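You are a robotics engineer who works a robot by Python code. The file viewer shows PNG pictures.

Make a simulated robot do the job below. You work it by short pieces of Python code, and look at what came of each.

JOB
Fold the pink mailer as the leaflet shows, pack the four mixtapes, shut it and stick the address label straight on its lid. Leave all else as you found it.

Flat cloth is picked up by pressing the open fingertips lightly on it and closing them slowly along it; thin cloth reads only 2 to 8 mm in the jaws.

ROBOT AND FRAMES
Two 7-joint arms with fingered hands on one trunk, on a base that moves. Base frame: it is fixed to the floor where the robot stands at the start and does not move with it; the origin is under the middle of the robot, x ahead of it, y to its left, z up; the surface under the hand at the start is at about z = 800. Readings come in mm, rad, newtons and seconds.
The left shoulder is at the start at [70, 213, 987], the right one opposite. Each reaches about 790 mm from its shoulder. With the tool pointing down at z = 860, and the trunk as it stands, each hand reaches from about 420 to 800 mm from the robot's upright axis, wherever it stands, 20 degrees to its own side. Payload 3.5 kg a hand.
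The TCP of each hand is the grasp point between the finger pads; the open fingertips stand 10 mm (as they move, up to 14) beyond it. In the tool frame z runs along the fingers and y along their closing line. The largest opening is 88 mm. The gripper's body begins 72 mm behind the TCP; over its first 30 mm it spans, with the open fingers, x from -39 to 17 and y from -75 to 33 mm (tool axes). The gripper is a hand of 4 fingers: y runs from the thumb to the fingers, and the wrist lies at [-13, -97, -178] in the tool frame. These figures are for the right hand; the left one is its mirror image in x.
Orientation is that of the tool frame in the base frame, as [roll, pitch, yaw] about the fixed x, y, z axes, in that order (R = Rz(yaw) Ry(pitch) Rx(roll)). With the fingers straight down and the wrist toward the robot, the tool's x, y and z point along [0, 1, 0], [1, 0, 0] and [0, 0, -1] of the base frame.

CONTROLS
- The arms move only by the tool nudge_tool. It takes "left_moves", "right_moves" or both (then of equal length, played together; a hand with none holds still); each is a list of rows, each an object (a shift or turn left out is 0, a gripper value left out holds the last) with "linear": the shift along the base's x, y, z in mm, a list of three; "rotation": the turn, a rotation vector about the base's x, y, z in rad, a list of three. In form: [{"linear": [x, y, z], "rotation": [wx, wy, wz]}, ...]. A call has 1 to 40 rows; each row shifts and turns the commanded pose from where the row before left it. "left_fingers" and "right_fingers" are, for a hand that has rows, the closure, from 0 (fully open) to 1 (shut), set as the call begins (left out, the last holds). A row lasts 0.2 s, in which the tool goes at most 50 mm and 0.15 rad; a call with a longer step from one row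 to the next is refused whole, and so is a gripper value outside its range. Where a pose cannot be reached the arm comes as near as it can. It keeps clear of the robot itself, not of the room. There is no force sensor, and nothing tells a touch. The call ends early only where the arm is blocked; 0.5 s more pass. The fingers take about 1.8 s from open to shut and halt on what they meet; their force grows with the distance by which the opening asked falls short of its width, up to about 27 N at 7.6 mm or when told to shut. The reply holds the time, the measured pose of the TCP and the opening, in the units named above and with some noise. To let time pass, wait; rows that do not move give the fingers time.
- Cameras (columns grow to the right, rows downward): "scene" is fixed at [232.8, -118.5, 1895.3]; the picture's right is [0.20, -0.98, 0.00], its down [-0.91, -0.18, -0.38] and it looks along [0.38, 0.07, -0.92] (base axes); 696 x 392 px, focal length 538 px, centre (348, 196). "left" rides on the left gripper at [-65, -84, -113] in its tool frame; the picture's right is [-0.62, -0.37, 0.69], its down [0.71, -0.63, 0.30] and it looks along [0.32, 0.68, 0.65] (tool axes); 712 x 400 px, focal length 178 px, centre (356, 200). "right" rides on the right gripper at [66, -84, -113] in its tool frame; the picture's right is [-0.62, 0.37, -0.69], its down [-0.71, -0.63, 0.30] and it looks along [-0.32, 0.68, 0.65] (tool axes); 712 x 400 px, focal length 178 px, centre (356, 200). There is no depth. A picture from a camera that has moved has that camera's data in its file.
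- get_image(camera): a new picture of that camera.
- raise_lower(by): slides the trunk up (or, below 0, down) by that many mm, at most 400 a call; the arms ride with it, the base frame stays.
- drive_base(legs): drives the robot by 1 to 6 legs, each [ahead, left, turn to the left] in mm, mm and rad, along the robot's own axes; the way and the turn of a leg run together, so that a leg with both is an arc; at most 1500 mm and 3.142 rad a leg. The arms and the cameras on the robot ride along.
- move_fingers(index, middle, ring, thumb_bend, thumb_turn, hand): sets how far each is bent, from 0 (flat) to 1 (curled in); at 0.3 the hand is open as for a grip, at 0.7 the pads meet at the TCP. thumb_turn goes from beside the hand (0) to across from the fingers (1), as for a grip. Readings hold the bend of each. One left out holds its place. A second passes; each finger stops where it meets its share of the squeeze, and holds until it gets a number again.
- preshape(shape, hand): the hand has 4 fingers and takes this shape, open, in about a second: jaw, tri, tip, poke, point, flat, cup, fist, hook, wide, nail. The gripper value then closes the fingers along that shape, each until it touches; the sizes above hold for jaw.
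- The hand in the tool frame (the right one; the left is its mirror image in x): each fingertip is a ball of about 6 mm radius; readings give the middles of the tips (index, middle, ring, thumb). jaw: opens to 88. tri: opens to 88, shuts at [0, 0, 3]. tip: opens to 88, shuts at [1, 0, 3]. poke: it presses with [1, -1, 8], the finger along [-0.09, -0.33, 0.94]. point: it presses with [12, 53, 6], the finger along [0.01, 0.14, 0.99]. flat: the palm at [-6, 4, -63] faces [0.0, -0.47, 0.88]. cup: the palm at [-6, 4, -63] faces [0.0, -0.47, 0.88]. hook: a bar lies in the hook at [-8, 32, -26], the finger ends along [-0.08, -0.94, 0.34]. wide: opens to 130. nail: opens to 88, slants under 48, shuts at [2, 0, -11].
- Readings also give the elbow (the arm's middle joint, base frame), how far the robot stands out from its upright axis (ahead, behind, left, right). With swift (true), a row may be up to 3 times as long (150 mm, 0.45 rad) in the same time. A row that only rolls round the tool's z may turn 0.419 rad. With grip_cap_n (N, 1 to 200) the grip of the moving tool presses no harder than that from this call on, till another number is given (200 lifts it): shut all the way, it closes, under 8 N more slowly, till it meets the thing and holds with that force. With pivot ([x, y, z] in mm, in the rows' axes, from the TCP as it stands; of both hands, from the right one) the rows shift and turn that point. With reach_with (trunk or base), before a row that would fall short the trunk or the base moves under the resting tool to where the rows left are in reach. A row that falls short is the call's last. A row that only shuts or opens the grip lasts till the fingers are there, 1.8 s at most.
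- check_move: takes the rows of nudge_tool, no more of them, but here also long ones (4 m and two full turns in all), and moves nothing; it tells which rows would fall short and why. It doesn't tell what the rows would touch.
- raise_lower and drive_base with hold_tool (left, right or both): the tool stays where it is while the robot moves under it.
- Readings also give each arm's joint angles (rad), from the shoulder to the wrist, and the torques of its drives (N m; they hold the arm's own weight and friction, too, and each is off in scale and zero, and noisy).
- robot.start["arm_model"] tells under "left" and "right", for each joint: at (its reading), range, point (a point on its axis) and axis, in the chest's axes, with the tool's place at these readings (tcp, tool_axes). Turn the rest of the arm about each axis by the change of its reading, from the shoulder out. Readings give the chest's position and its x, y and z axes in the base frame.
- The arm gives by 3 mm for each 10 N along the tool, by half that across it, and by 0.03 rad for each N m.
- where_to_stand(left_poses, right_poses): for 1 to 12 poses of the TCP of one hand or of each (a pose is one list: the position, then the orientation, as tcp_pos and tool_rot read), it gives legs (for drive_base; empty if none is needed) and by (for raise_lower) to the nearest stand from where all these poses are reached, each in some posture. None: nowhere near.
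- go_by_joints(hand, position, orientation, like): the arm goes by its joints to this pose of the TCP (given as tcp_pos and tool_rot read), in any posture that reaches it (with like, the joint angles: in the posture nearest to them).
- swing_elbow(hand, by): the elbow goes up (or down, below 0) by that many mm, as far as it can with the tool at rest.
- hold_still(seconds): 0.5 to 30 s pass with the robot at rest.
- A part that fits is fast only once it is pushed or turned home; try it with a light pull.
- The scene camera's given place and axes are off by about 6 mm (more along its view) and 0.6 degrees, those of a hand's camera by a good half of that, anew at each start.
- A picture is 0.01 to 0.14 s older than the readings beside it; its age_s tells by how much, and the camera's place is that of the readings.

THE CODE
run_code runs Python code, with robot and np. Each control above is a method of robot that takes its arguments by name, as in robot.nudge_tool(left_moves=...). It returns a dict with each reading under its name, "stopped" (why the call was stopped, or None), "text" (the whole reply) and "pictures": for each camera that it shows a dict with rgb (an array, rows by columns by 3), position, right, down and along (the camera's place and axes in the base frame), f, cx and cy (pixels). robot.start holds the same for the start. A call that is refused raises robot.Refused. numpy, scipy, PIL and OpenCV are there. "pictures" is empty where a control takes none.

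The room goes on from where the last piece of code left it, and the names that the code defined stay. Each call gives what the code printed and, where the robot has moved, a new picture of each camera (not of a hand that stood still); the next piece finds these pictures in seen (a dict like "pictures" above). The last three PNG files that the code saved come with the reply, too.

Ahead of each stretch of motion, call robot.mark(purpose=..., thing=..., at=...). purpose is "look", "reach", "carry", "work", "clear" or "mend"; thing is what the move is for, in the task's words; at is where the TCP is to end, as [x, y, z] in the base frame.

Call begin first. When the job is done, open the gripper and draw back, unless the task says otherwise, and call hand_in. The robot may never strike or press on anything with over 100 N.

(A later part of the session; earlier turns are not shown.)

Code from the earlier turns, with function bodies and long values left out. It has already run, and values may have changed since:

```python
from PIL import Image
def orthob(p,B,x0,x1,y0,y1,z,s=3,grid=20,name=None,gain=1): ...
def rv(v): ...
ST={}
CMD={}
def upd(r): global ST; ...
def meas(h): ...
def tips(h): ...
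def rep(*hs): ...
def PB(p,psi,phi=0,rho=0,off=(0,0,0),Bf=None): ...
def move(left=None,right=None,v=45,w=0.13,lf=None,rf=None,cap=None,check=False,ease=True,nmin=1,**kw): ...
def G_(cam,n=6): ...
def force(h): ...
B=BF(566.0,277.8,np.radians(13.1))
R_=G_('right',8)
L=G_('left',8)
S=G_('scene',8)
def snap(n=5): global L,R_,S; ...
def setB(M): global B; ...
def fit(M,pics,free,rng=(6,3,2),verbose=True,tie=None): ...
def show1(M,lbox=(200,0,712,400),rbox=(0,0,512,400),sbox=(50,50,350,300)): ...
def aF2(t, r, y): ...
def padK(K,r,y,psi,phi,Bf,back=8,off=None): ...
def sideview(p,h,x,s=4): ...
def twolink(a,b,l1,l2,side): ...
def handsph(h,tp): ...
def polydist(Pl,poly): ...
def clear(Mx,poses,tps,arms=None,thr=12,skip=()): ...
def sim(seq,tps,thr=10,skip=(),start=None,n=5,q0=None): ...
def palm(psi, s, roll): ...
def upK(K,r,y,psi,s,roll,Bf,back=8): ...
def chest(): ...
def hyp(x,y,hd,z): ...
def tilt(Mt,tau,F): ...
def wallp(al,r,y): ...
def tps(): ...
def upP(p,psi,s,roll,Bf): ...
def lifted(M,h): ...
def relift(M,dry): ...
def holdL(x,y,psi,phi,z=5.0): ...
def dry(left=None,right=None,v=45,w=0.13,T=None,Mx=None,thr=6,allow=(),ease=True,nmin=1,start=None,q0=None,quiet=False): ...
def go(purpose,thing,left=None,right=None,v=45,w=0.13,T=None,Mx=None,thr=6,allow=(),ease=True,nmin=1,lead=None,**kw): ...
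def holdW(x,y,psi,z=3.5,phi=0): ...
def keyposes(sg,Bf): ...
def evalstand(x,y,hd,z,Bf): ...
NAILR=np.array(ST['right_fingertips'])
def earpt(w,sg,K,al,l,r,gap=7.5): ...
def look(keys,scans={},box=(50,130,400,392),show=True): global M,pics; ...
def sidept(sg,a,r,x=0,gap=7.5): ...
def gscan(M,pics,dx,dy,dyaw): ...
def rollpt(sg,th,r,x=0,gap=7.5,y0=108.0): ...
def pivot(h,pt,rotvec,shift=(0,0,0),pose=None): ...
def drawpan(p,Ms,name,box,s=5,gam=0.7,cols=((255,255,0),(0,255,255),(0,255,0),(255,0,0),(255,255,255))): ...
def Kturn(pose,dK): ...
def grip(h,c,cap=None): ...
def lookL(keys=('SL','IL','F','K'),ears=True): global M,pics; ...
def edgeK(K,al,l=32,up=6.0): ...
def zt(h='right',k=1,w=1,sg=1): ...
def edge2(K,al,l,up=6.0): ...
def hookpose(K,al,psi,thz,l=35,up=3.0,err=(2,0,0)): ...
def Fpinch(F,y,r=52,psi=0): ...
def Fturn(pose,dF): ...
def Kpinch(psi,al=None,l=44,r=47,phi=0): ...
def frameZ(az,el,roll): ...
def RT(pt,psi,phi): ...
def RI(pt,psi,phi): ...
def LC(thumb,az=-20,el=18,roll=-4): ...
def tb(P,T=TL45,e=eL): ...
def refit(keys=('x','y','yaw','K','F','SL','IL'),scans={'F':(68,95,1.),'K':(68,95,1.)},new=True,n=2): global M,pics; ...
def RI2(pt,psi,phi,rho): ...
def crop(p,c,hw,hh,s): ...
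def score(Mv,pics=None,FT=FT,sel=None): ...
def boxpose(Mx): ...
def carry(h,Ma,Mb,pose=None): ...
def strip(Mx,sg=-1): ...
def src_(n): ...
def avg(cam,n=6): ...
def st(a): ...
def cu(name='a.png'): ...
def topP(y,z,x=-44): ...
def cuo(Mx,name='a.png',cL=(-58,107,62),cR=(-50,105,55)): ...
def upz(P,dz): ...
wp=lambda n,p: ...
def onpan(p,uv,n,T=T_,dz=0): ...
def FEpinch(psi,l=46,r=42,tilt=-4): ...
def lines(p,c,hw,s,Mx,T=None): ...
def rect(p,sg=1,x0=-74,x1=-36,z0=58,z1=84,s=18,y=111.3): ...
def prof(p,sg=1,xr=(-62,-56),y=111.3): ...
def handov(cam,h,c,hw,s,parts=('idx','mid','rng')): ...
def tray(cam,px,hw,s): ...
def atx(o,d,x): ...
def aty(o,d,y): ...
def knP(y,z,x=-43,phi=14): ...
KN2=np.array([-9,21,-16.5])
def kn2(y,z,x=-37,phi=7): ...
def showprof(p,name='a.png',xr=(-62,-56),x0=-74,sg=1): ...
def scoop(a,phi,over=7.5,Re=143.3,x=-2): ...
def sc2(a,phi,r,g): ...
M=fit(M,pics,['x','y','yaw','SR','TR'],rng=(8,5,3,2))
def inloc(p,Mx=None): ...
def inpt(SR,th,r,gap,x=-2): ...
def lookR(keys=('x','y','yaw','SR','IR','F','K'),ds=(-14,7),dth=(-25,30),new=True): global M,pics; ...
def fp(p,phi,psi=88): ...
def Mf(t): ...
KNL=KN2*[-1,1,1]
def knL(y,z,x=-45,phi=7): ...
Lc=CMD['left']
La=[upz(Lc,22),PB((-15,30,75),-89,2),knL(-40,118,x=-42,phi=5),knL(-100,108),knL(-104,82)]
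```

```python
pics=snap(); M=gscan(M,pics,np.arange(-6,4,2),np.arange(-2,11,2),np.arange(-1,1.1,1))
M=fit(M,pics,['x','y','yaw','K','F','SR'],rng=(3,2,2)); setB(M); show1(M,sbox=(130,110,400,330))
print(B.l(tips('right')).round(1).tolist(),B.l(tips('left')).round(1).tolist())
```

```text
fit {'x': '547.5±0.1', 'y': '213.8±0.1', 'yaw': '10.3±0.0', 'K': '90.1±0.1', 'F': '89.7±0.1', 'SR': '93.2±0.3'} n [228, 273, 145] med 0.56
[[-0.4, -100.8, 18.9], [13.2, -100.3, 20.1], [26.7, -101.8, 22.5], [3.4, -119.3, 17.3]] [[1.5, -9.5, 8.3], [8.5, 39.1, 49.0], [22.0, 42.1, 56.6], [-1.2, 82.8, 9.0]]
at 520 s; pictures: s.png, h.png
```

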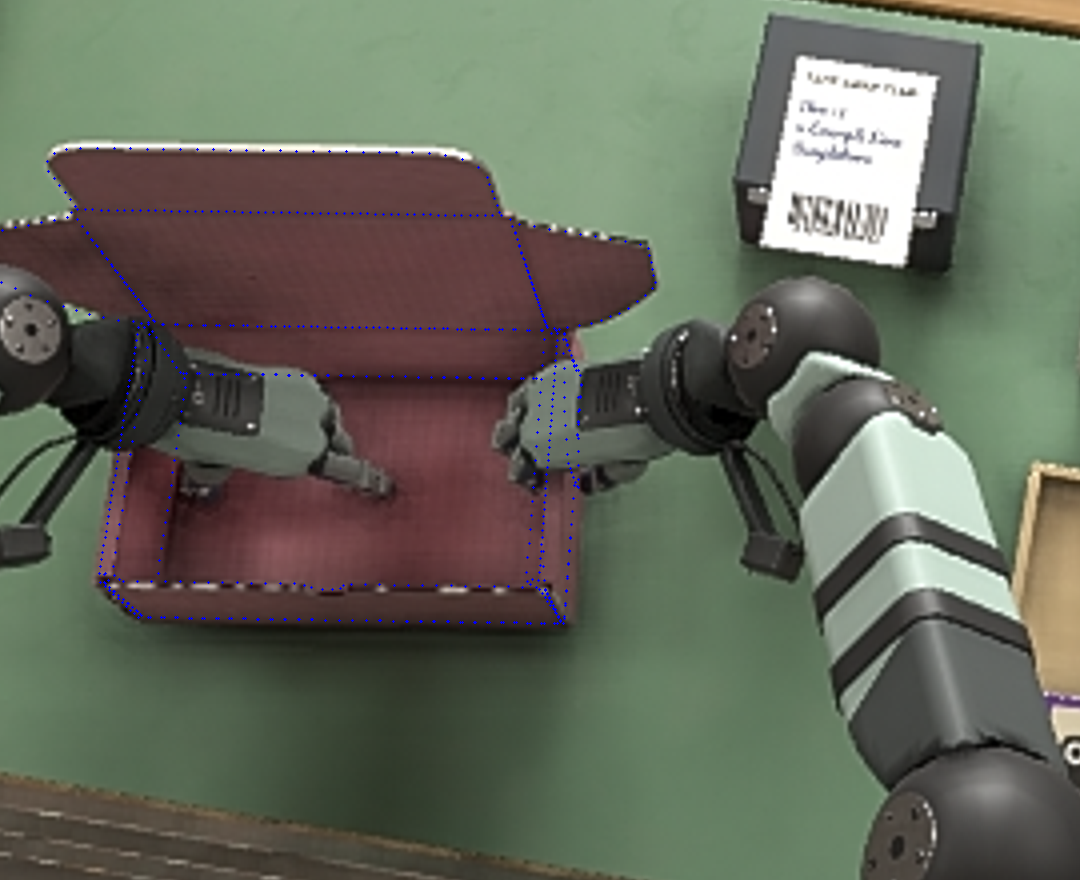

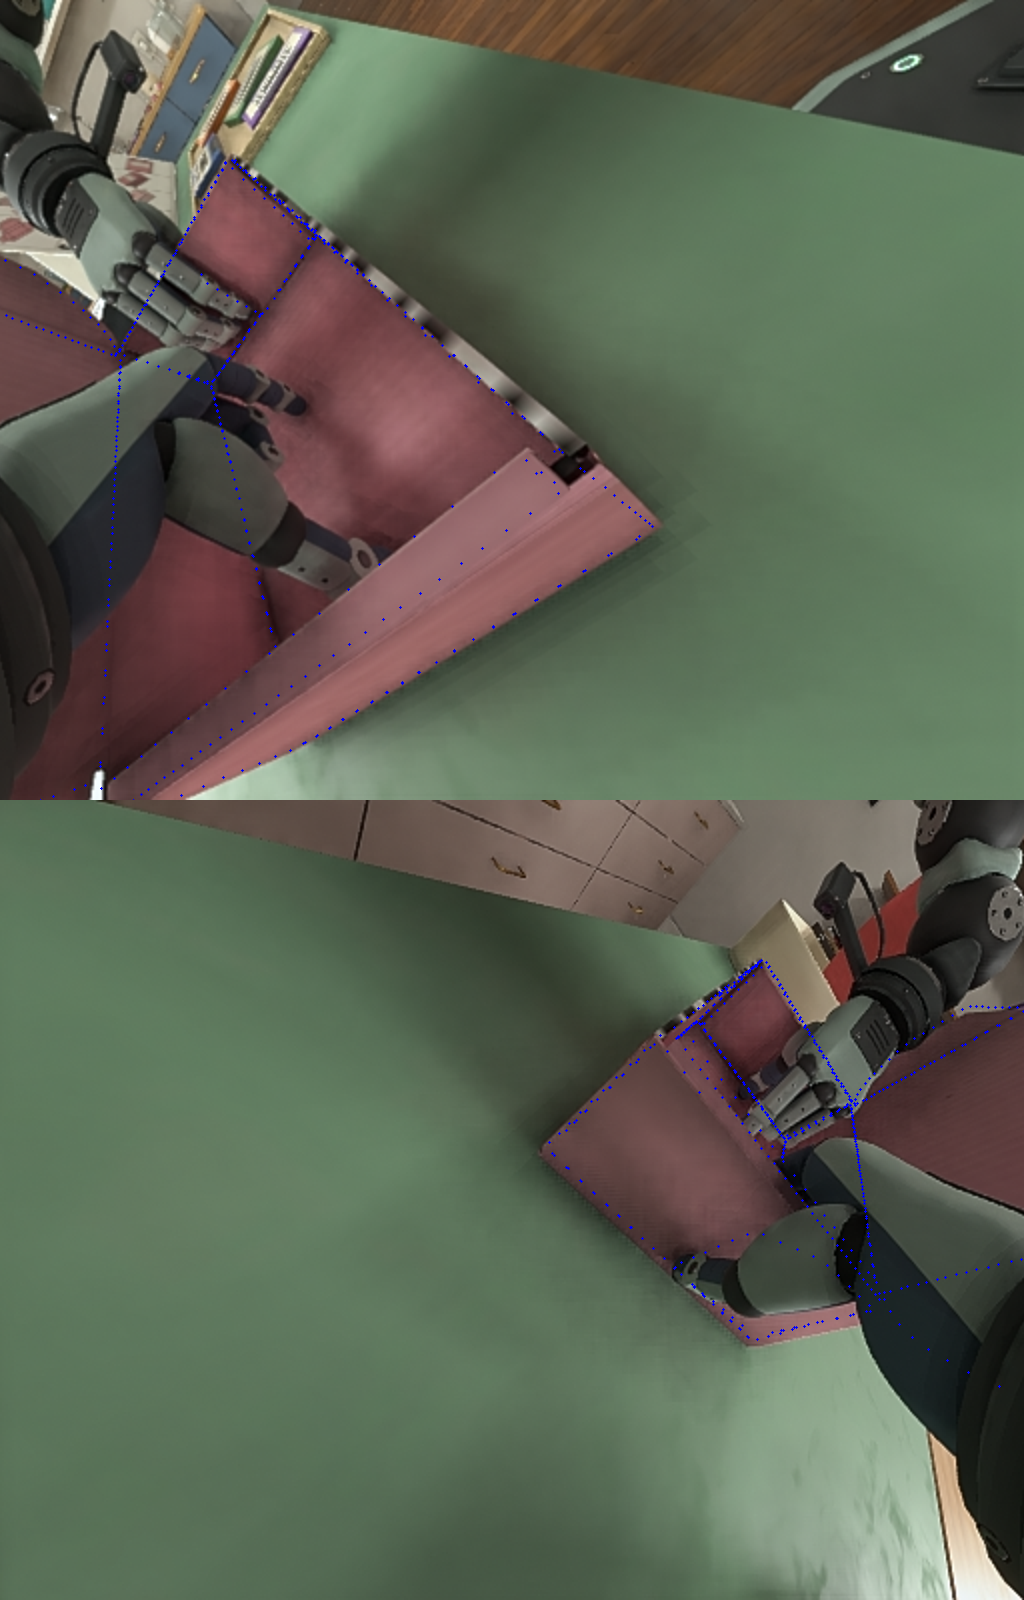

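```python
La=[upz(Lc,22),PB((-15,30,75),-89,2),knL(-40,118,x=-42,phi=5),knL(-100,108),knL(-104,83)]
go('reach','right inner wall of the mailer (top of the roll)',left=La,v=[15,40,45,40,25],T={'left':NAILR*[-1,1,1]})
snap(); print(force('right')[0],force('left')[0],B.l(tips('right')).round(1).tolist(),B.l(meas('left')[0]+meas('left')[1]@KNL).round(1),ST['left_fingertips'][1])
Image.fromarray(np.hstack([st(crop(R_,B.w((-45,-107,70)),50,50,8)),st(crop(L,B.w((-45,-107,55)),50,50,8))])).save('b.png')
a0=showprof(R_,xr=(-26,-20),x0=-40,sg=-1); Image.fromarray(a0).save('a.png')
```

```text
8 rows; margins {'left': (0.5, 8)} end q {'l': [2.0, 0.1, 0.8, 1.3, 0.0, -0.6, -1.3]} 
  BAD {} 
  near {'l.thumb/base': (-7, 1), 'l.idx/base': (-6, 1), 'l.rng/r.palm': (10, 8)}
8 rows; every row is in reach
[-0.4  0.7 -2.6] [-1.   1.5  2.9] [[1.6, -93.6, 19.6], [15.4, -92.8, 20.3], [29.9, -94.7, 22.1], [5.0, -110.7, 18.8]] [ -42.4 -103.1   84.3] [7.3, -3.2, -39.1]
at 524 s; pictures: scene, right, left, b.png, a.png
```

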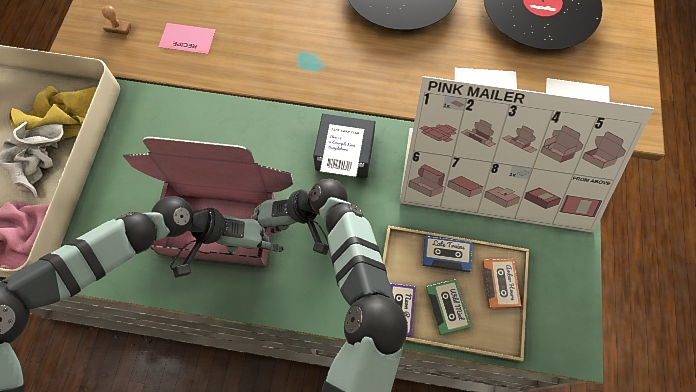

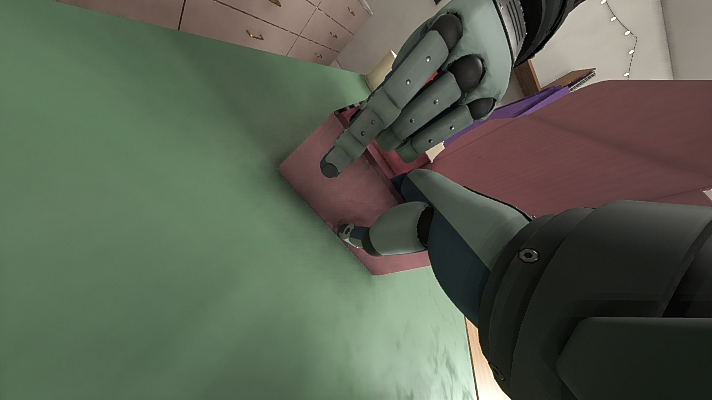

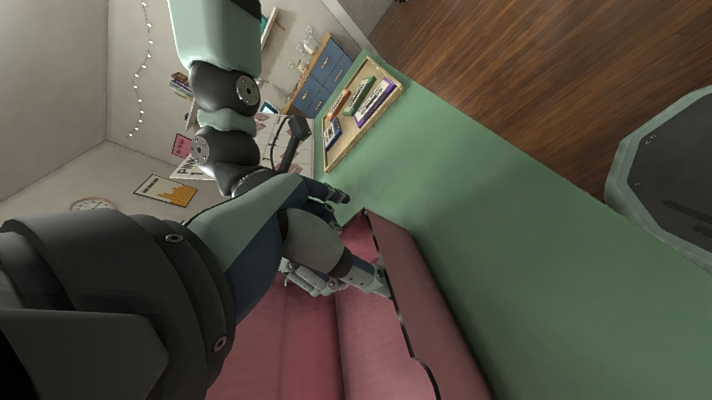

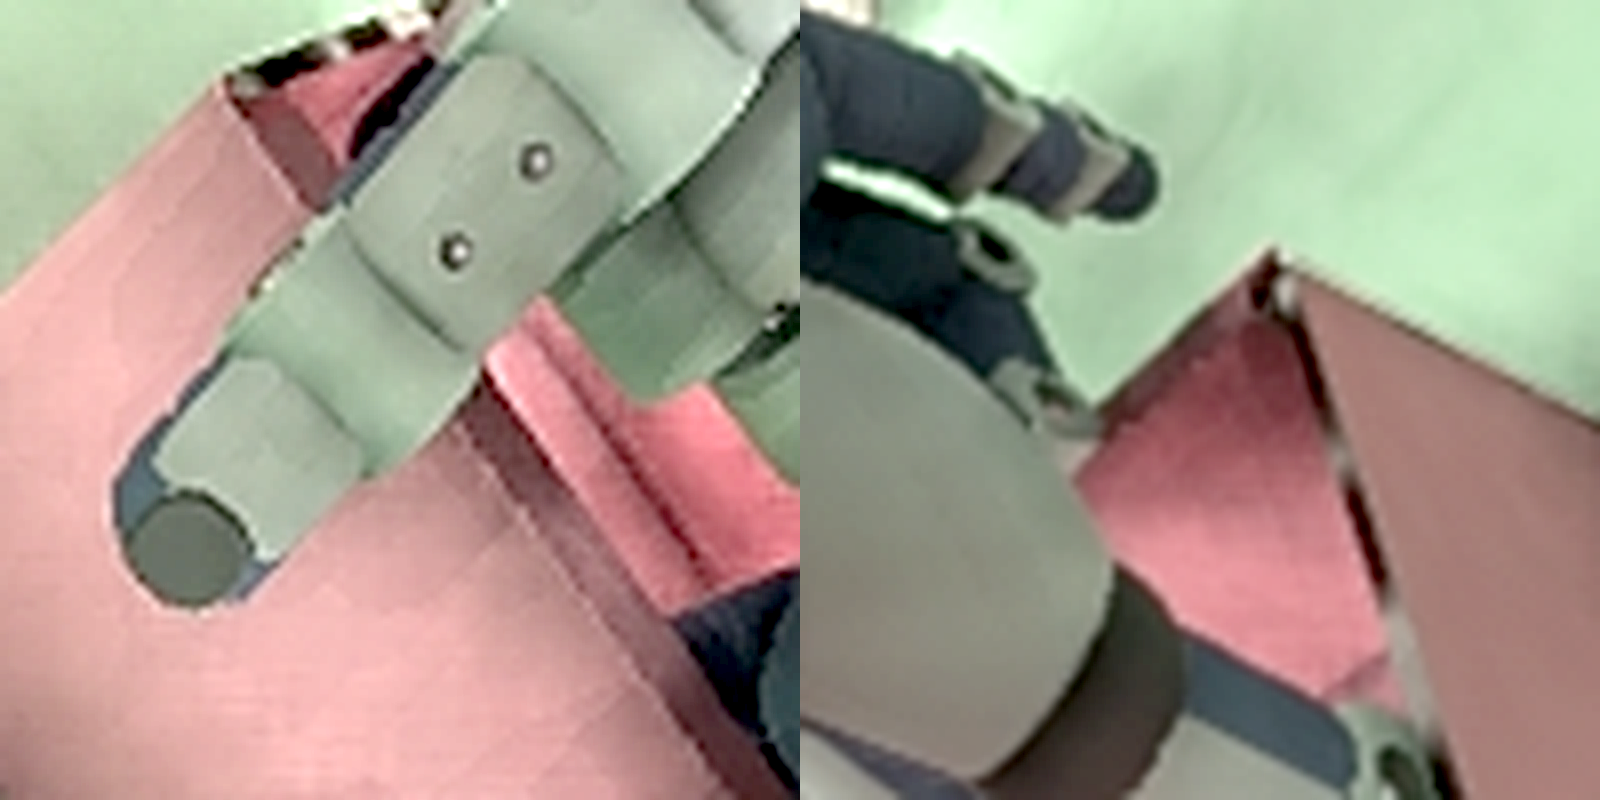

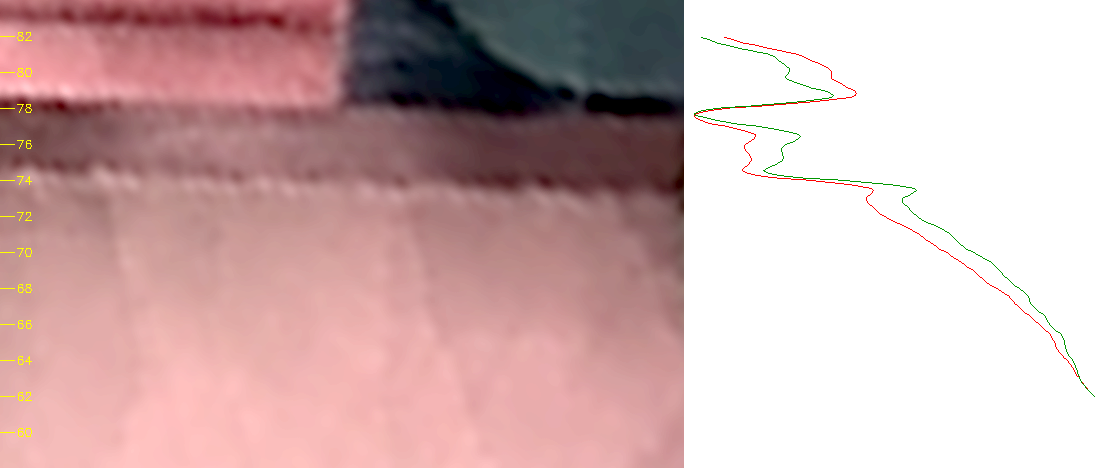

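```python
pics=[S,L,R_]; M=gscan(M,pics,np.arange(-9,7,3),np.arange(2,14,3),np.arange(-6,3.1,1.5))
M=fit(M,pics,['x','y','yaw','K','F'],rng=(4,3,2)); setB(M); show1(M,sbox=(130,110,400,330))
print(B.l(tips('right')).round(1).tolist(),B.l(meas('left')[0]+meas('left')[1]@KNL).round(1))
```

```text
fit {'x': '554.0±0.1', 'y': '219.1±0.1', 'yaw': '4.9±0.1', 'K': '89.6±0.1', 'F': '90.2±0.2'} n [201, 120, 178] med 0.51
[[3.4, -97.8, 19.6], [17.2, -95.7, 20.3], [31.7, -96.3, 22.1], [8.5, -114.5, 18.8]] [ -39.4 -111.4   84.3]
at 524 s; pictures: s.png, h.png
```

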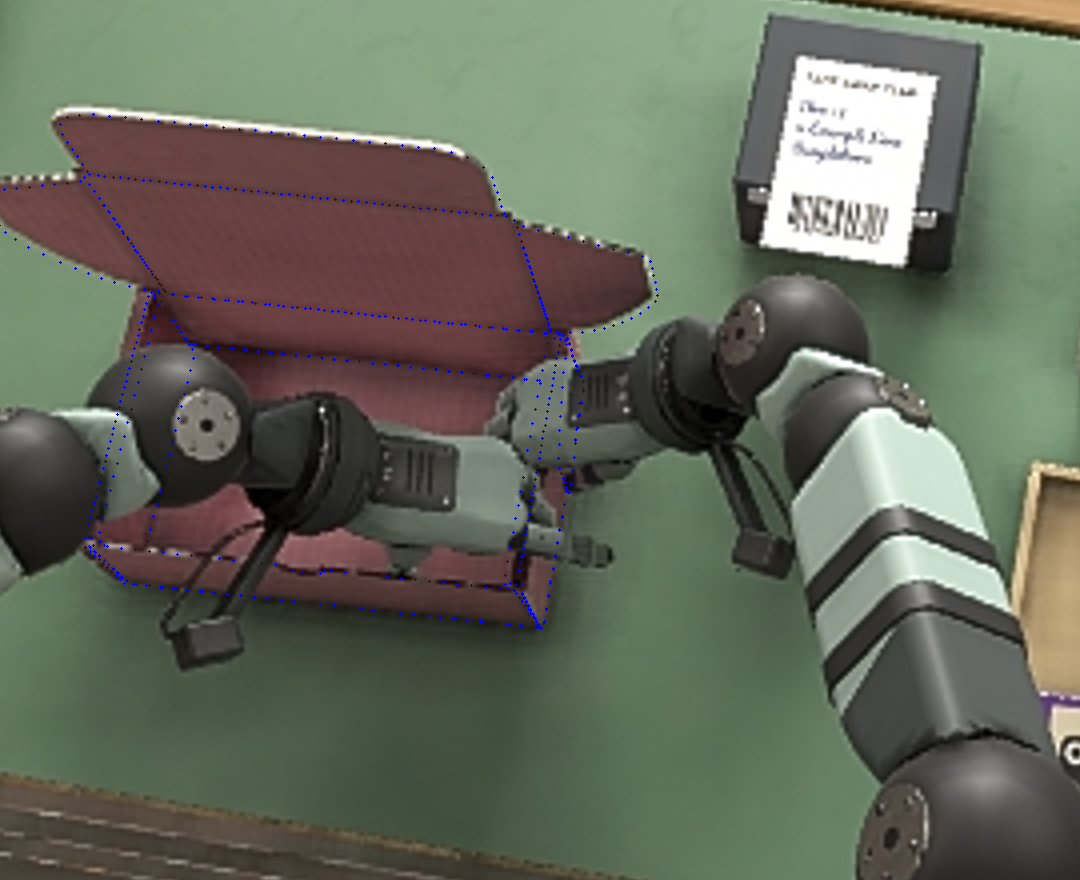

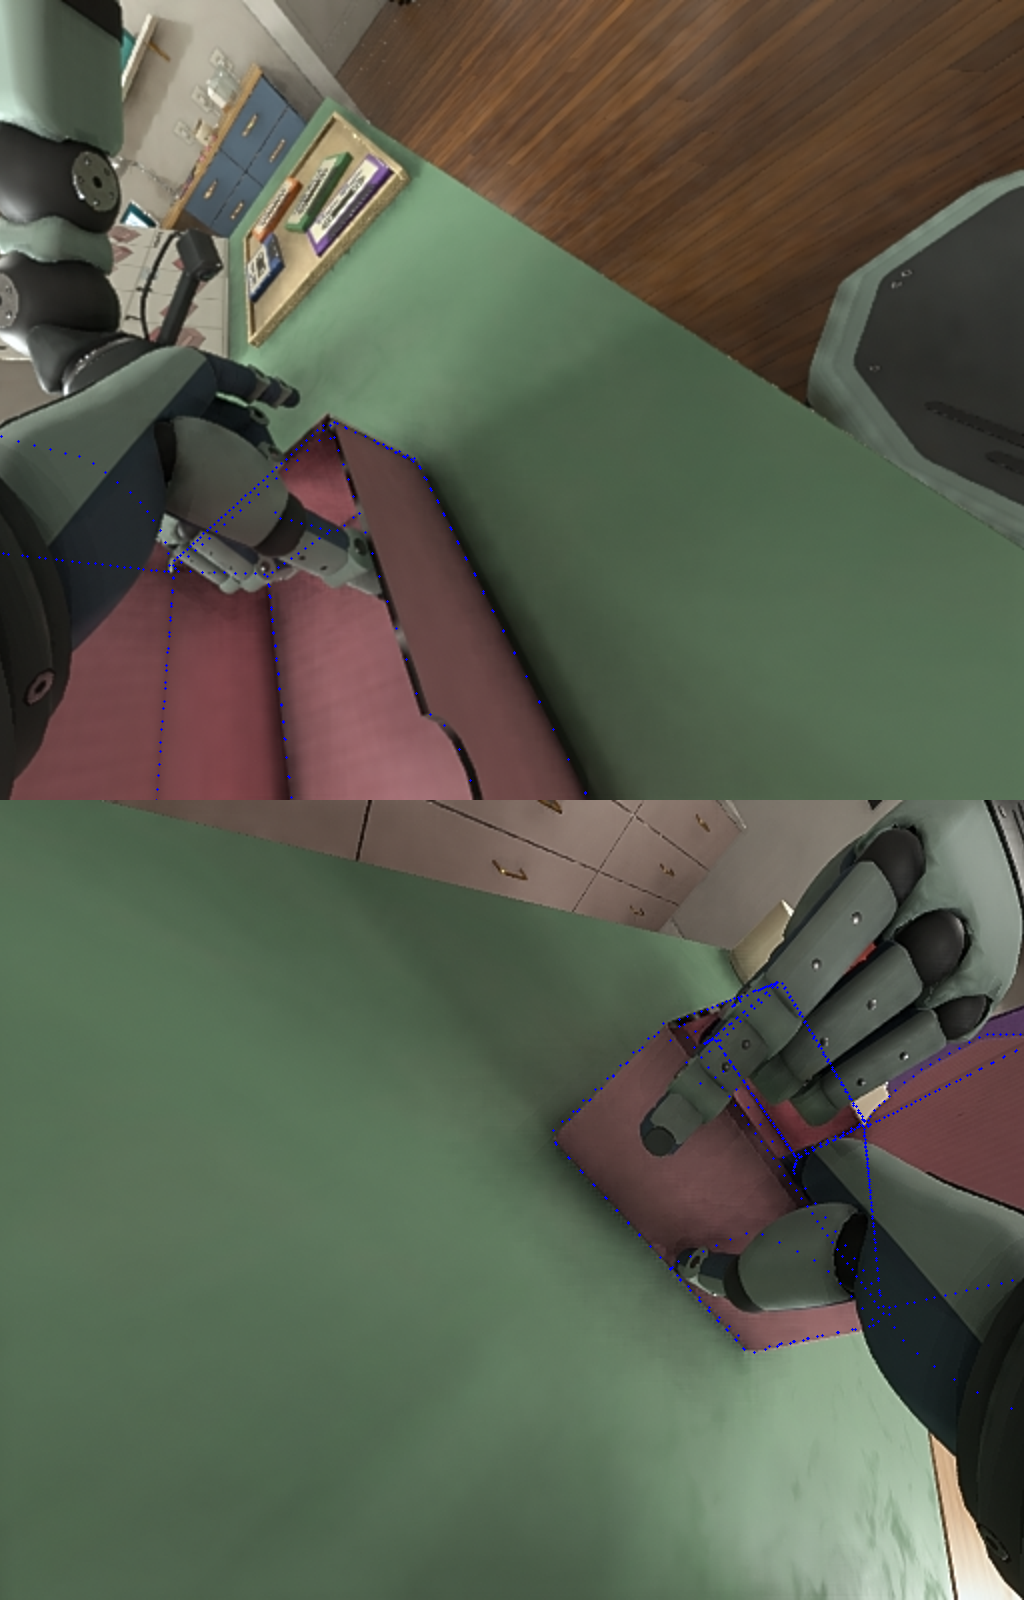

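```python
a0=showprof(R_,xr=(-24,-18),x0=-40,sg=-1)
Rc=CMD['right']
go('work','right inner wall of the mailer (tabs into slots)',left=[knL(-104,78,x=-43),knL(-104,70,x=-43),knL(-104,50,x=-43)],right=[Rc,upz(Rc,-1),upz(Rc,-7)],v=[10,8,7],lead='left',T={'left':NAILR*[-1,1,1]},allow=('r.palm',))
snap(10); print(force('right')[0],force('left')[0],B.l(tips('right')).round(1).tolist(),ST['right_finger_gap'],B.l(meas('left')[0]+meas('left')[1]@KNL).round(1))
Image.fromarray(np.vstack([a0,showprof(R_,xr=(-24,-18),x0=-40,sg=-1)])).save('a.png')
Image.fromarray(np.hstack([st(crop(R_,B.w((-45,-107,70)),50,50,8)),st(crop(L,B.w((-45,-107,55)),50,50,8))])).save('b.png')
```

```text
6 rows; margins {'left': (0.5, 6), 'right': (0.76, 5)} end q {'l': [1.9, 0.1, 0.8, 1.2, -0.0, -0.7, -1.4], 'r': [1.9, 0.4, 0.6, 1.1, -0.2, -0.9, -1.5]} 
  BAD {} 
  near {'r.thumb/eKR': (-8, 1), 'l.rng/IR': (-7, 5), 'l.rng/TR': (-7, 6), 'l.mid/TR': (-6, 4), 'l.mid/IR': (-6, 4), 'l.mid/SR': (-6, 5), 'l.mid/eFR': (-6, 5), 'r.thumb/SR': (-5, 3), 'l.rng/eFR': (-4, 5), 'r.idx/IR': (-2, 1), 'l.rng/SR': (-2, 4), 'r.idx/TR': (-2, 6), 'r.rng/IR': (-1, 1), 'r.rng/TR': (-1, 6), 'r.idx/eFR': (0, 1), 'r.mid/IR': (0, 1), 'r.mid/TR': (1, 6), 'r.palm/TR': (2, 6), 'l.thumb/F': (3, 1), 'r.thumb/IR': (3, 4), 'r.palm/IR': (3, 6), 'l.palm/r.palm': (8, 6), 'l.rng/r.idx': (9, 4), 'l.rng/r.palm': (9, 5)}
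6 rows; every row is in reach
[ 1.5 -2.5  4.4] [-1.8  4.2 30.1] [[0.8, -98.3, 17.0], [15.8, -97.2, 17.6], [29.1, -96.8, 19.6], [6.6, -114.9, 15.9]] 12.0 [ -43.6 -104.4   68.9]
at 526 s; pictures: scene, left, a.png, b.png
```

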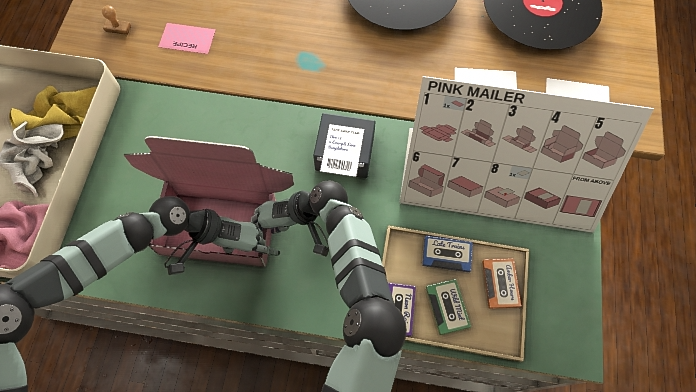

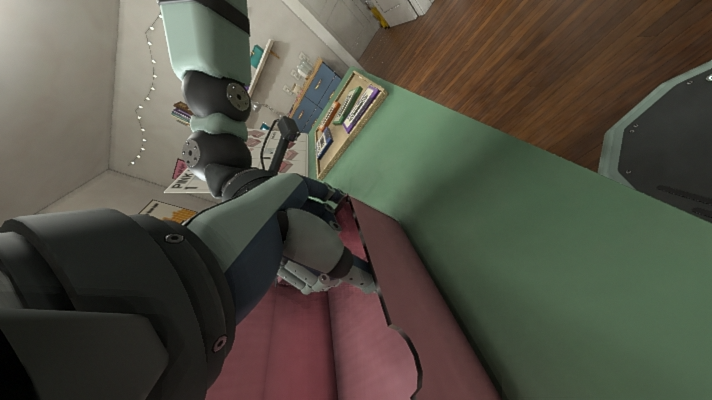

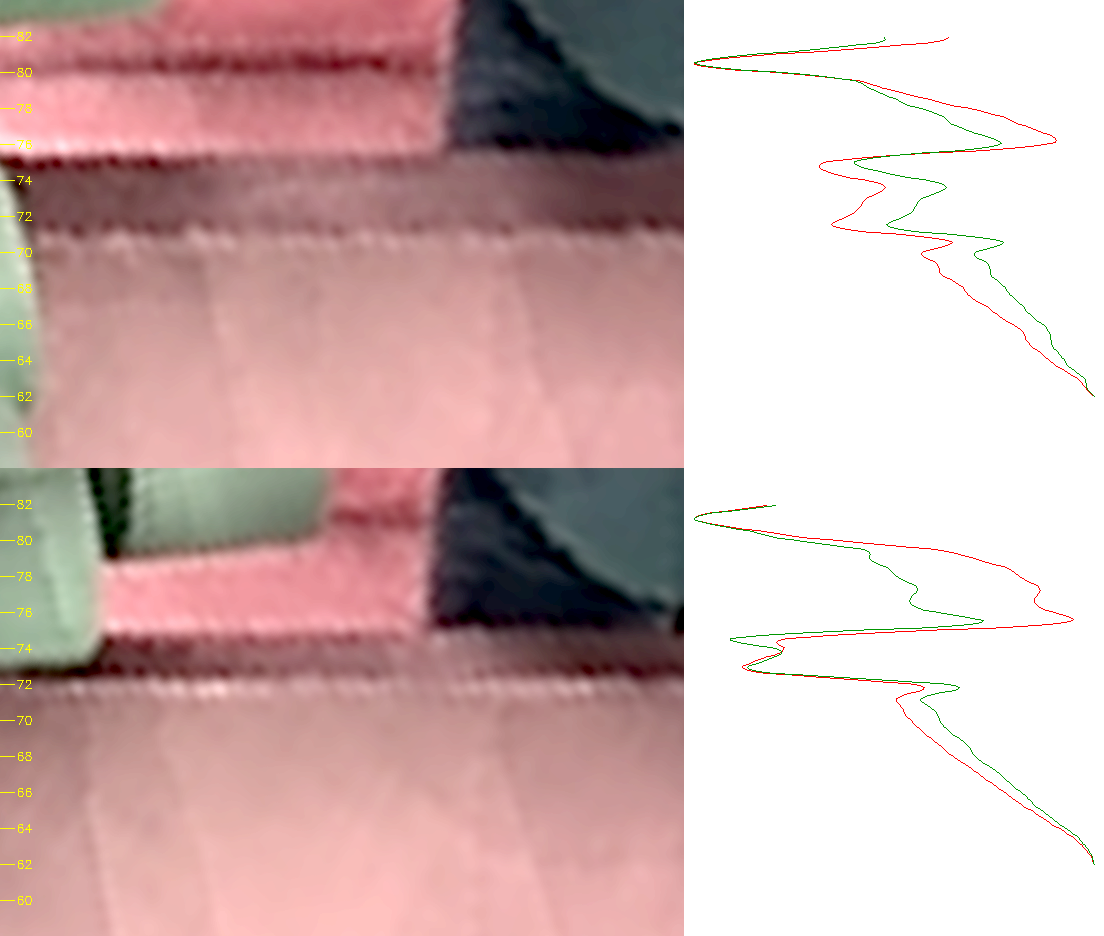

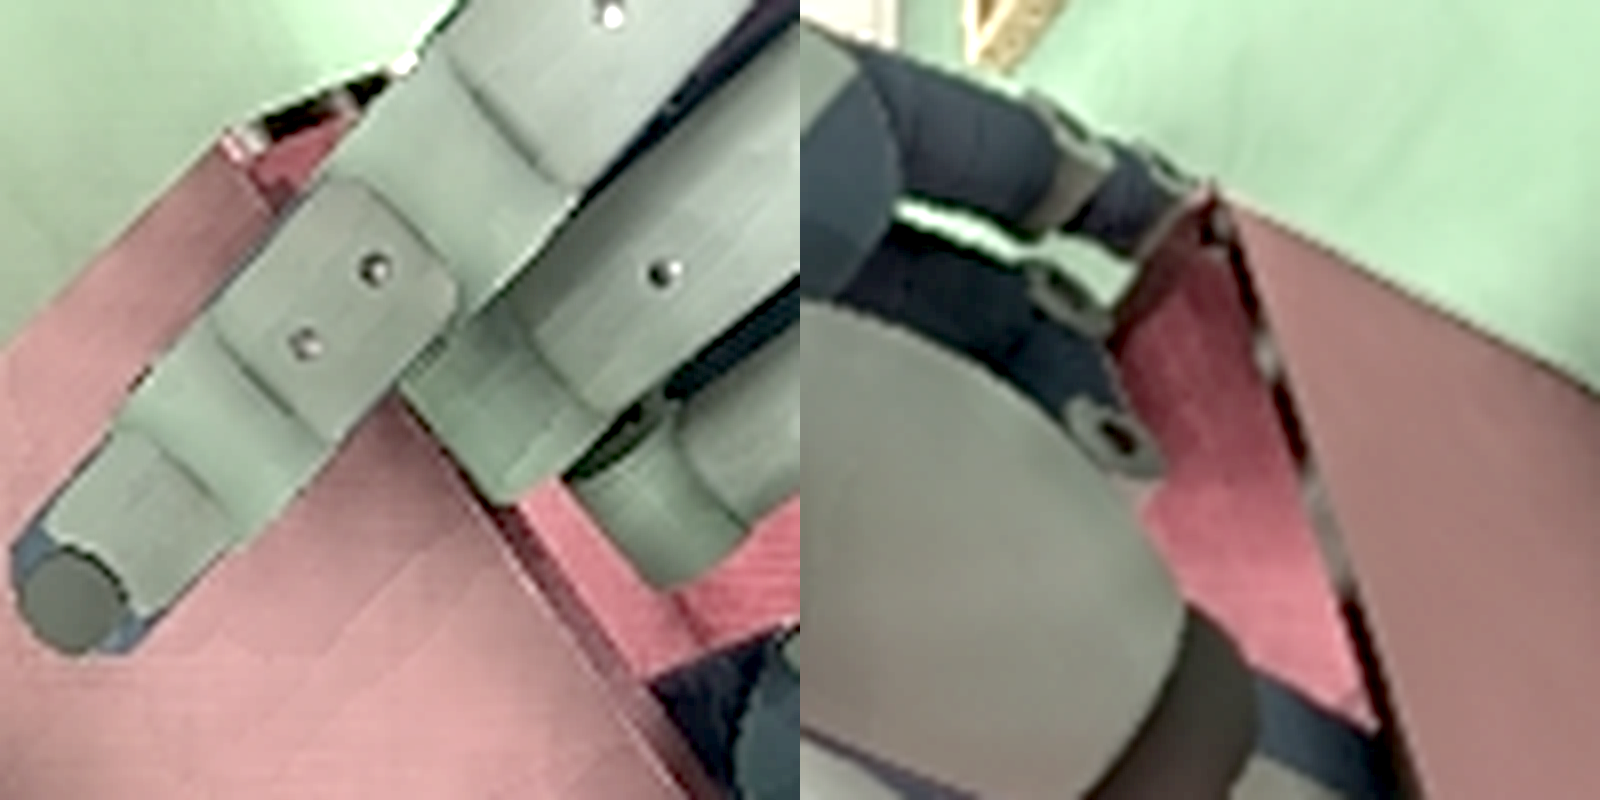

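```python
robot.mark(purpose='clear',thing='right side wall of the mailer',at=[float(a) for a in upz(CMD['right'],6)[0].round(1)])
move(right=[upz(CMD['right'],6)],rf=0.7,cap=14,nmin=4)
P=[knL(-104,74,x=-43),knL(-98,102,x=-43)]
robot.mark(purpose='clear',thing='right side wall of the mailer',at=[float(a) for a in P[-1][0].round(1)])
move(left=P,v=20)
rep()
pics=snap()
M2={**M,'SR':90,'TR':90,'IR':90,'eFR':90,'eKR':90}
show1(M2,sbox=(130,110,400,330))
Image.fromarray(showprof(R_,xr=(-24,-18),x0=-40,sg=-1)).save('a.png')
```

```text
left tcp [-53.1 -79.1  81.7] err [-0.4  0.4 -2.5] rot [ 0.001 -0.001  0.008] gap 87.6 bend [0.3, 0.93, 0.95, 0.3, 0.97]
   tips [[-51.4, -128.1, 86.0], [-46.3, -71.3, 120.1], [-32.6, -66.7, 127.2], [-55.5, -29.6, 74.9]] 
   tool [[-0.4, 49.2, 1.7], [7.1, -2.8, -39.0], [21.0, -5.9, -46.5], [-0.3, -50.0, 0.7]] 
   q [2.032, 0.119, 0.766, 1.267, -0.044, -0.747, -1.351] tq [14.68, 1.93, 3.0, -2.57, -0.8, 0.12, 0.08]
right tcp [   7.4 -115.    18. ] err [ 0.5 -1.1 -5. ] rot [0.006 0.002 0.002] gap 25.8 bend [0.58, 0.58, 0.58, 0.59, 1.0]
   tips [[0.9, -96.0, 17.9], [16.3, -95.0, 17.4], [29.1, -93.5, 20.7], [8.5, -134.1, 12.2]] 
   tool [[5.4, 19.1, 2.9], [-10.0, 19.2, 3.4], [-22.9, 20.4, 0.2], [0.0, -19.8, 3.0]] 
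   q [1.876, 0.374, 0.576, 1.087, -0.213, -0.92, -1.501] tq [16.39, -1.24, 4.12, -3.94, -0.84, -0.02, 0.0]
at 529 s; pictures: scene, right, left, s.png, h.png, a.png
```

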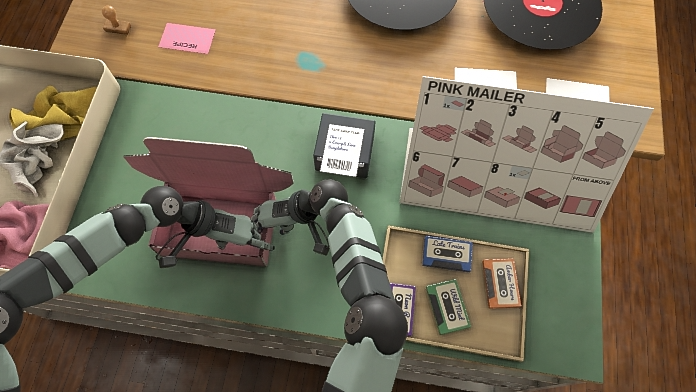

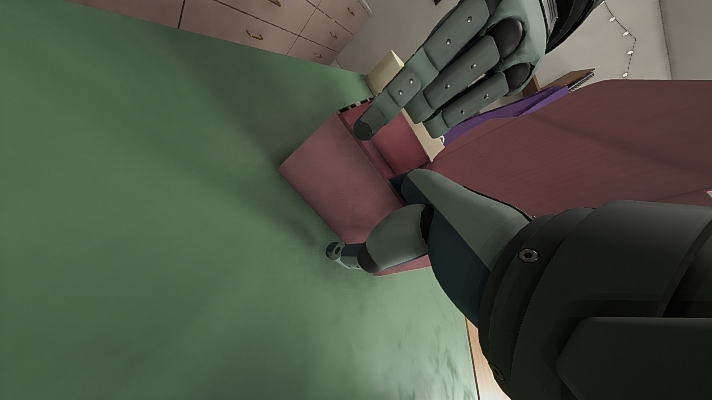

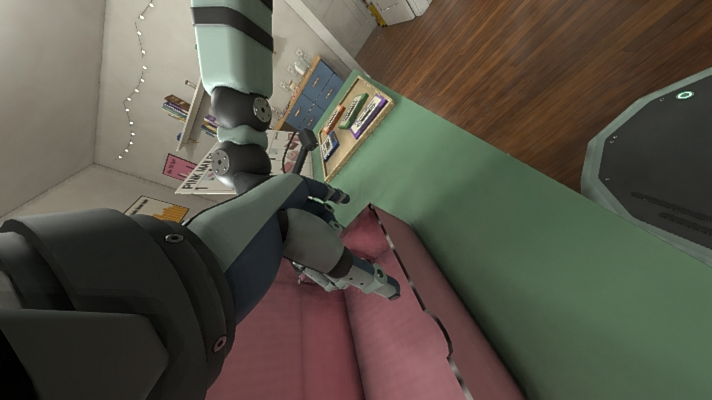

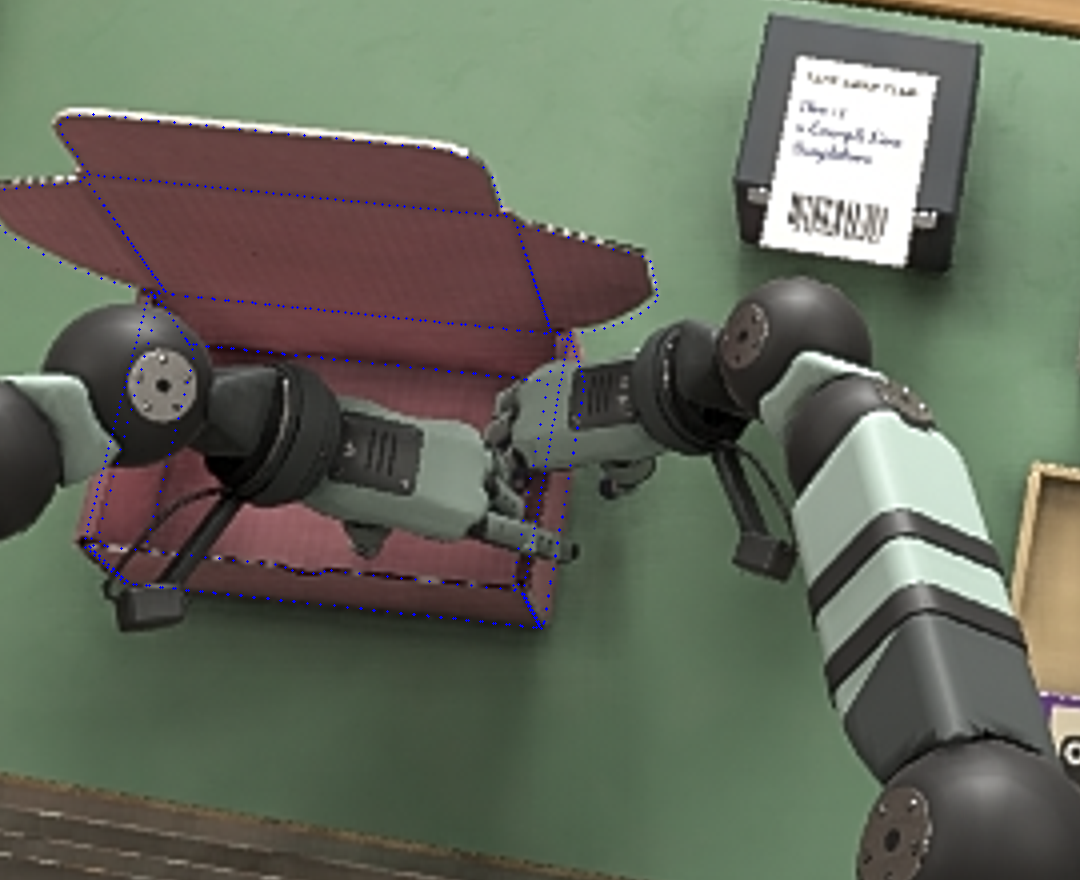

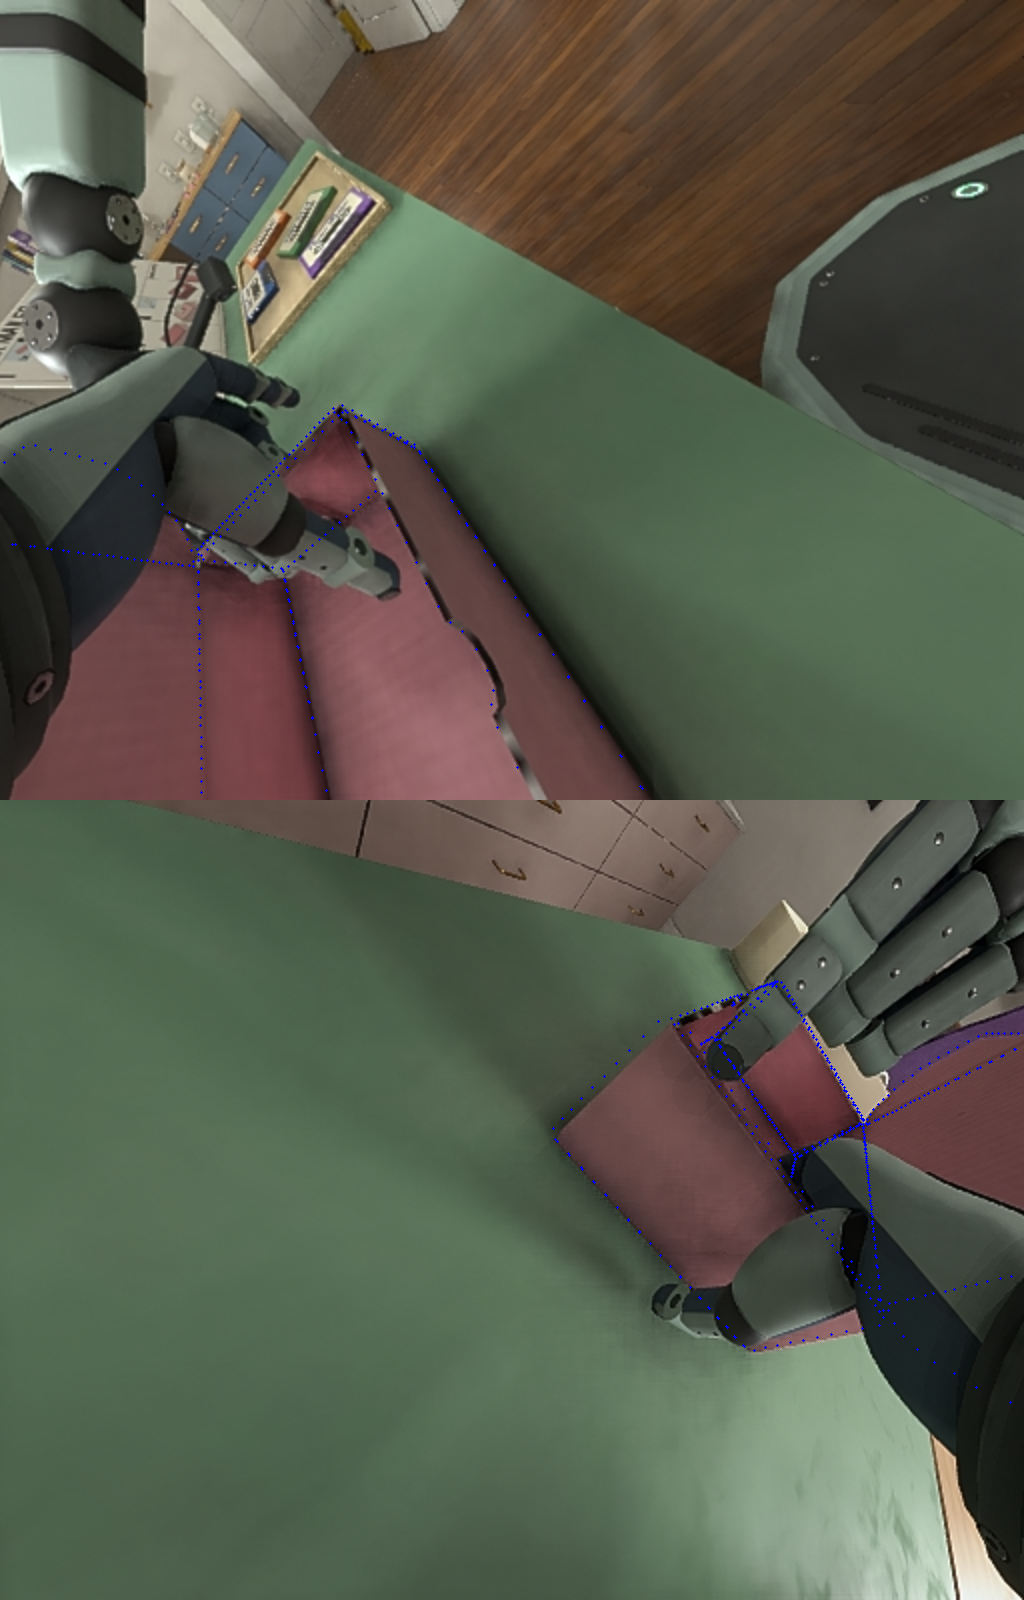

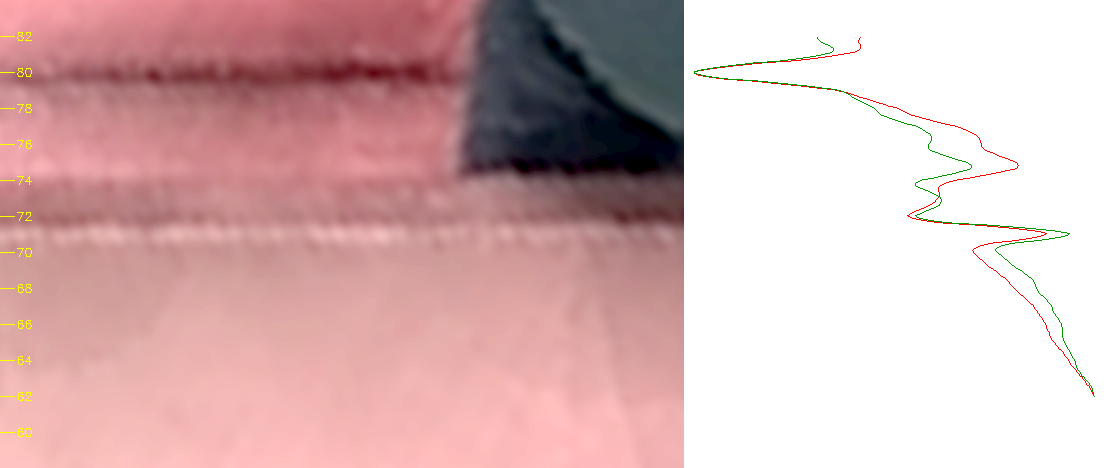

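```python
M.update(SR=90,TR=90,IR=90,eFR=90,eKR=90)
S=G_('scene',12)
class W0:
    R=np.eye(3)
    @staticmethod
    def w(p): return np.array(p,float)
    @staticmethod
    def l(p): return np.array(p,float)
orthob(S,W0,380,660,-450,-110,815,s=3.5,grid=20,name='a.png')
print(robot.start['arm_model']['right'])
```

```text
{'at': [2.91086, 0.18518, 0.73688, 1.52455, 0.91874, -0.70756, -0.28588], 'range': [[-1.15192, 2.96706], [-0.40143, 2.56563], [-2.56563, 2.56563], [0.03491, 2.51327], [-1.46608, 1.46608], [-2.00713, 2.00713], [-3.00197, 3.00197]], 'point': [[67.7, -146.2, 0.2], [67.7, -213.7, 0.2], [87.4, -230.0, 84.9], [155.0, -249.1, 281.3], [328.6, -111.0, 308.5], [397.7, -124.2, 292.0], [431.0, -124.2, 248.2]], 'axis': [[0.0, -1.0, -0.0008], [0.9741, 0.0002, -0.2263], [0.2225, -0.1848, 0.9573], [-0.6237, 0.7277, 0.2854], [-0.1876, 0.2151, -0.9584], [-0.2247, -0.9593, -0.1713], [0.6047, 0.0006, -0.7964]], 'slides': [False, False, False, False, False, False, False], 'tcp': [495.2, -111.5, 114.5], 'tool_axes': [[0.0, 1.0, 0.0008], [1.0, 0.0, 0.0037], [0.0037, 0.0008, -1.0]]}
at 529 s; pictures: a.png
```

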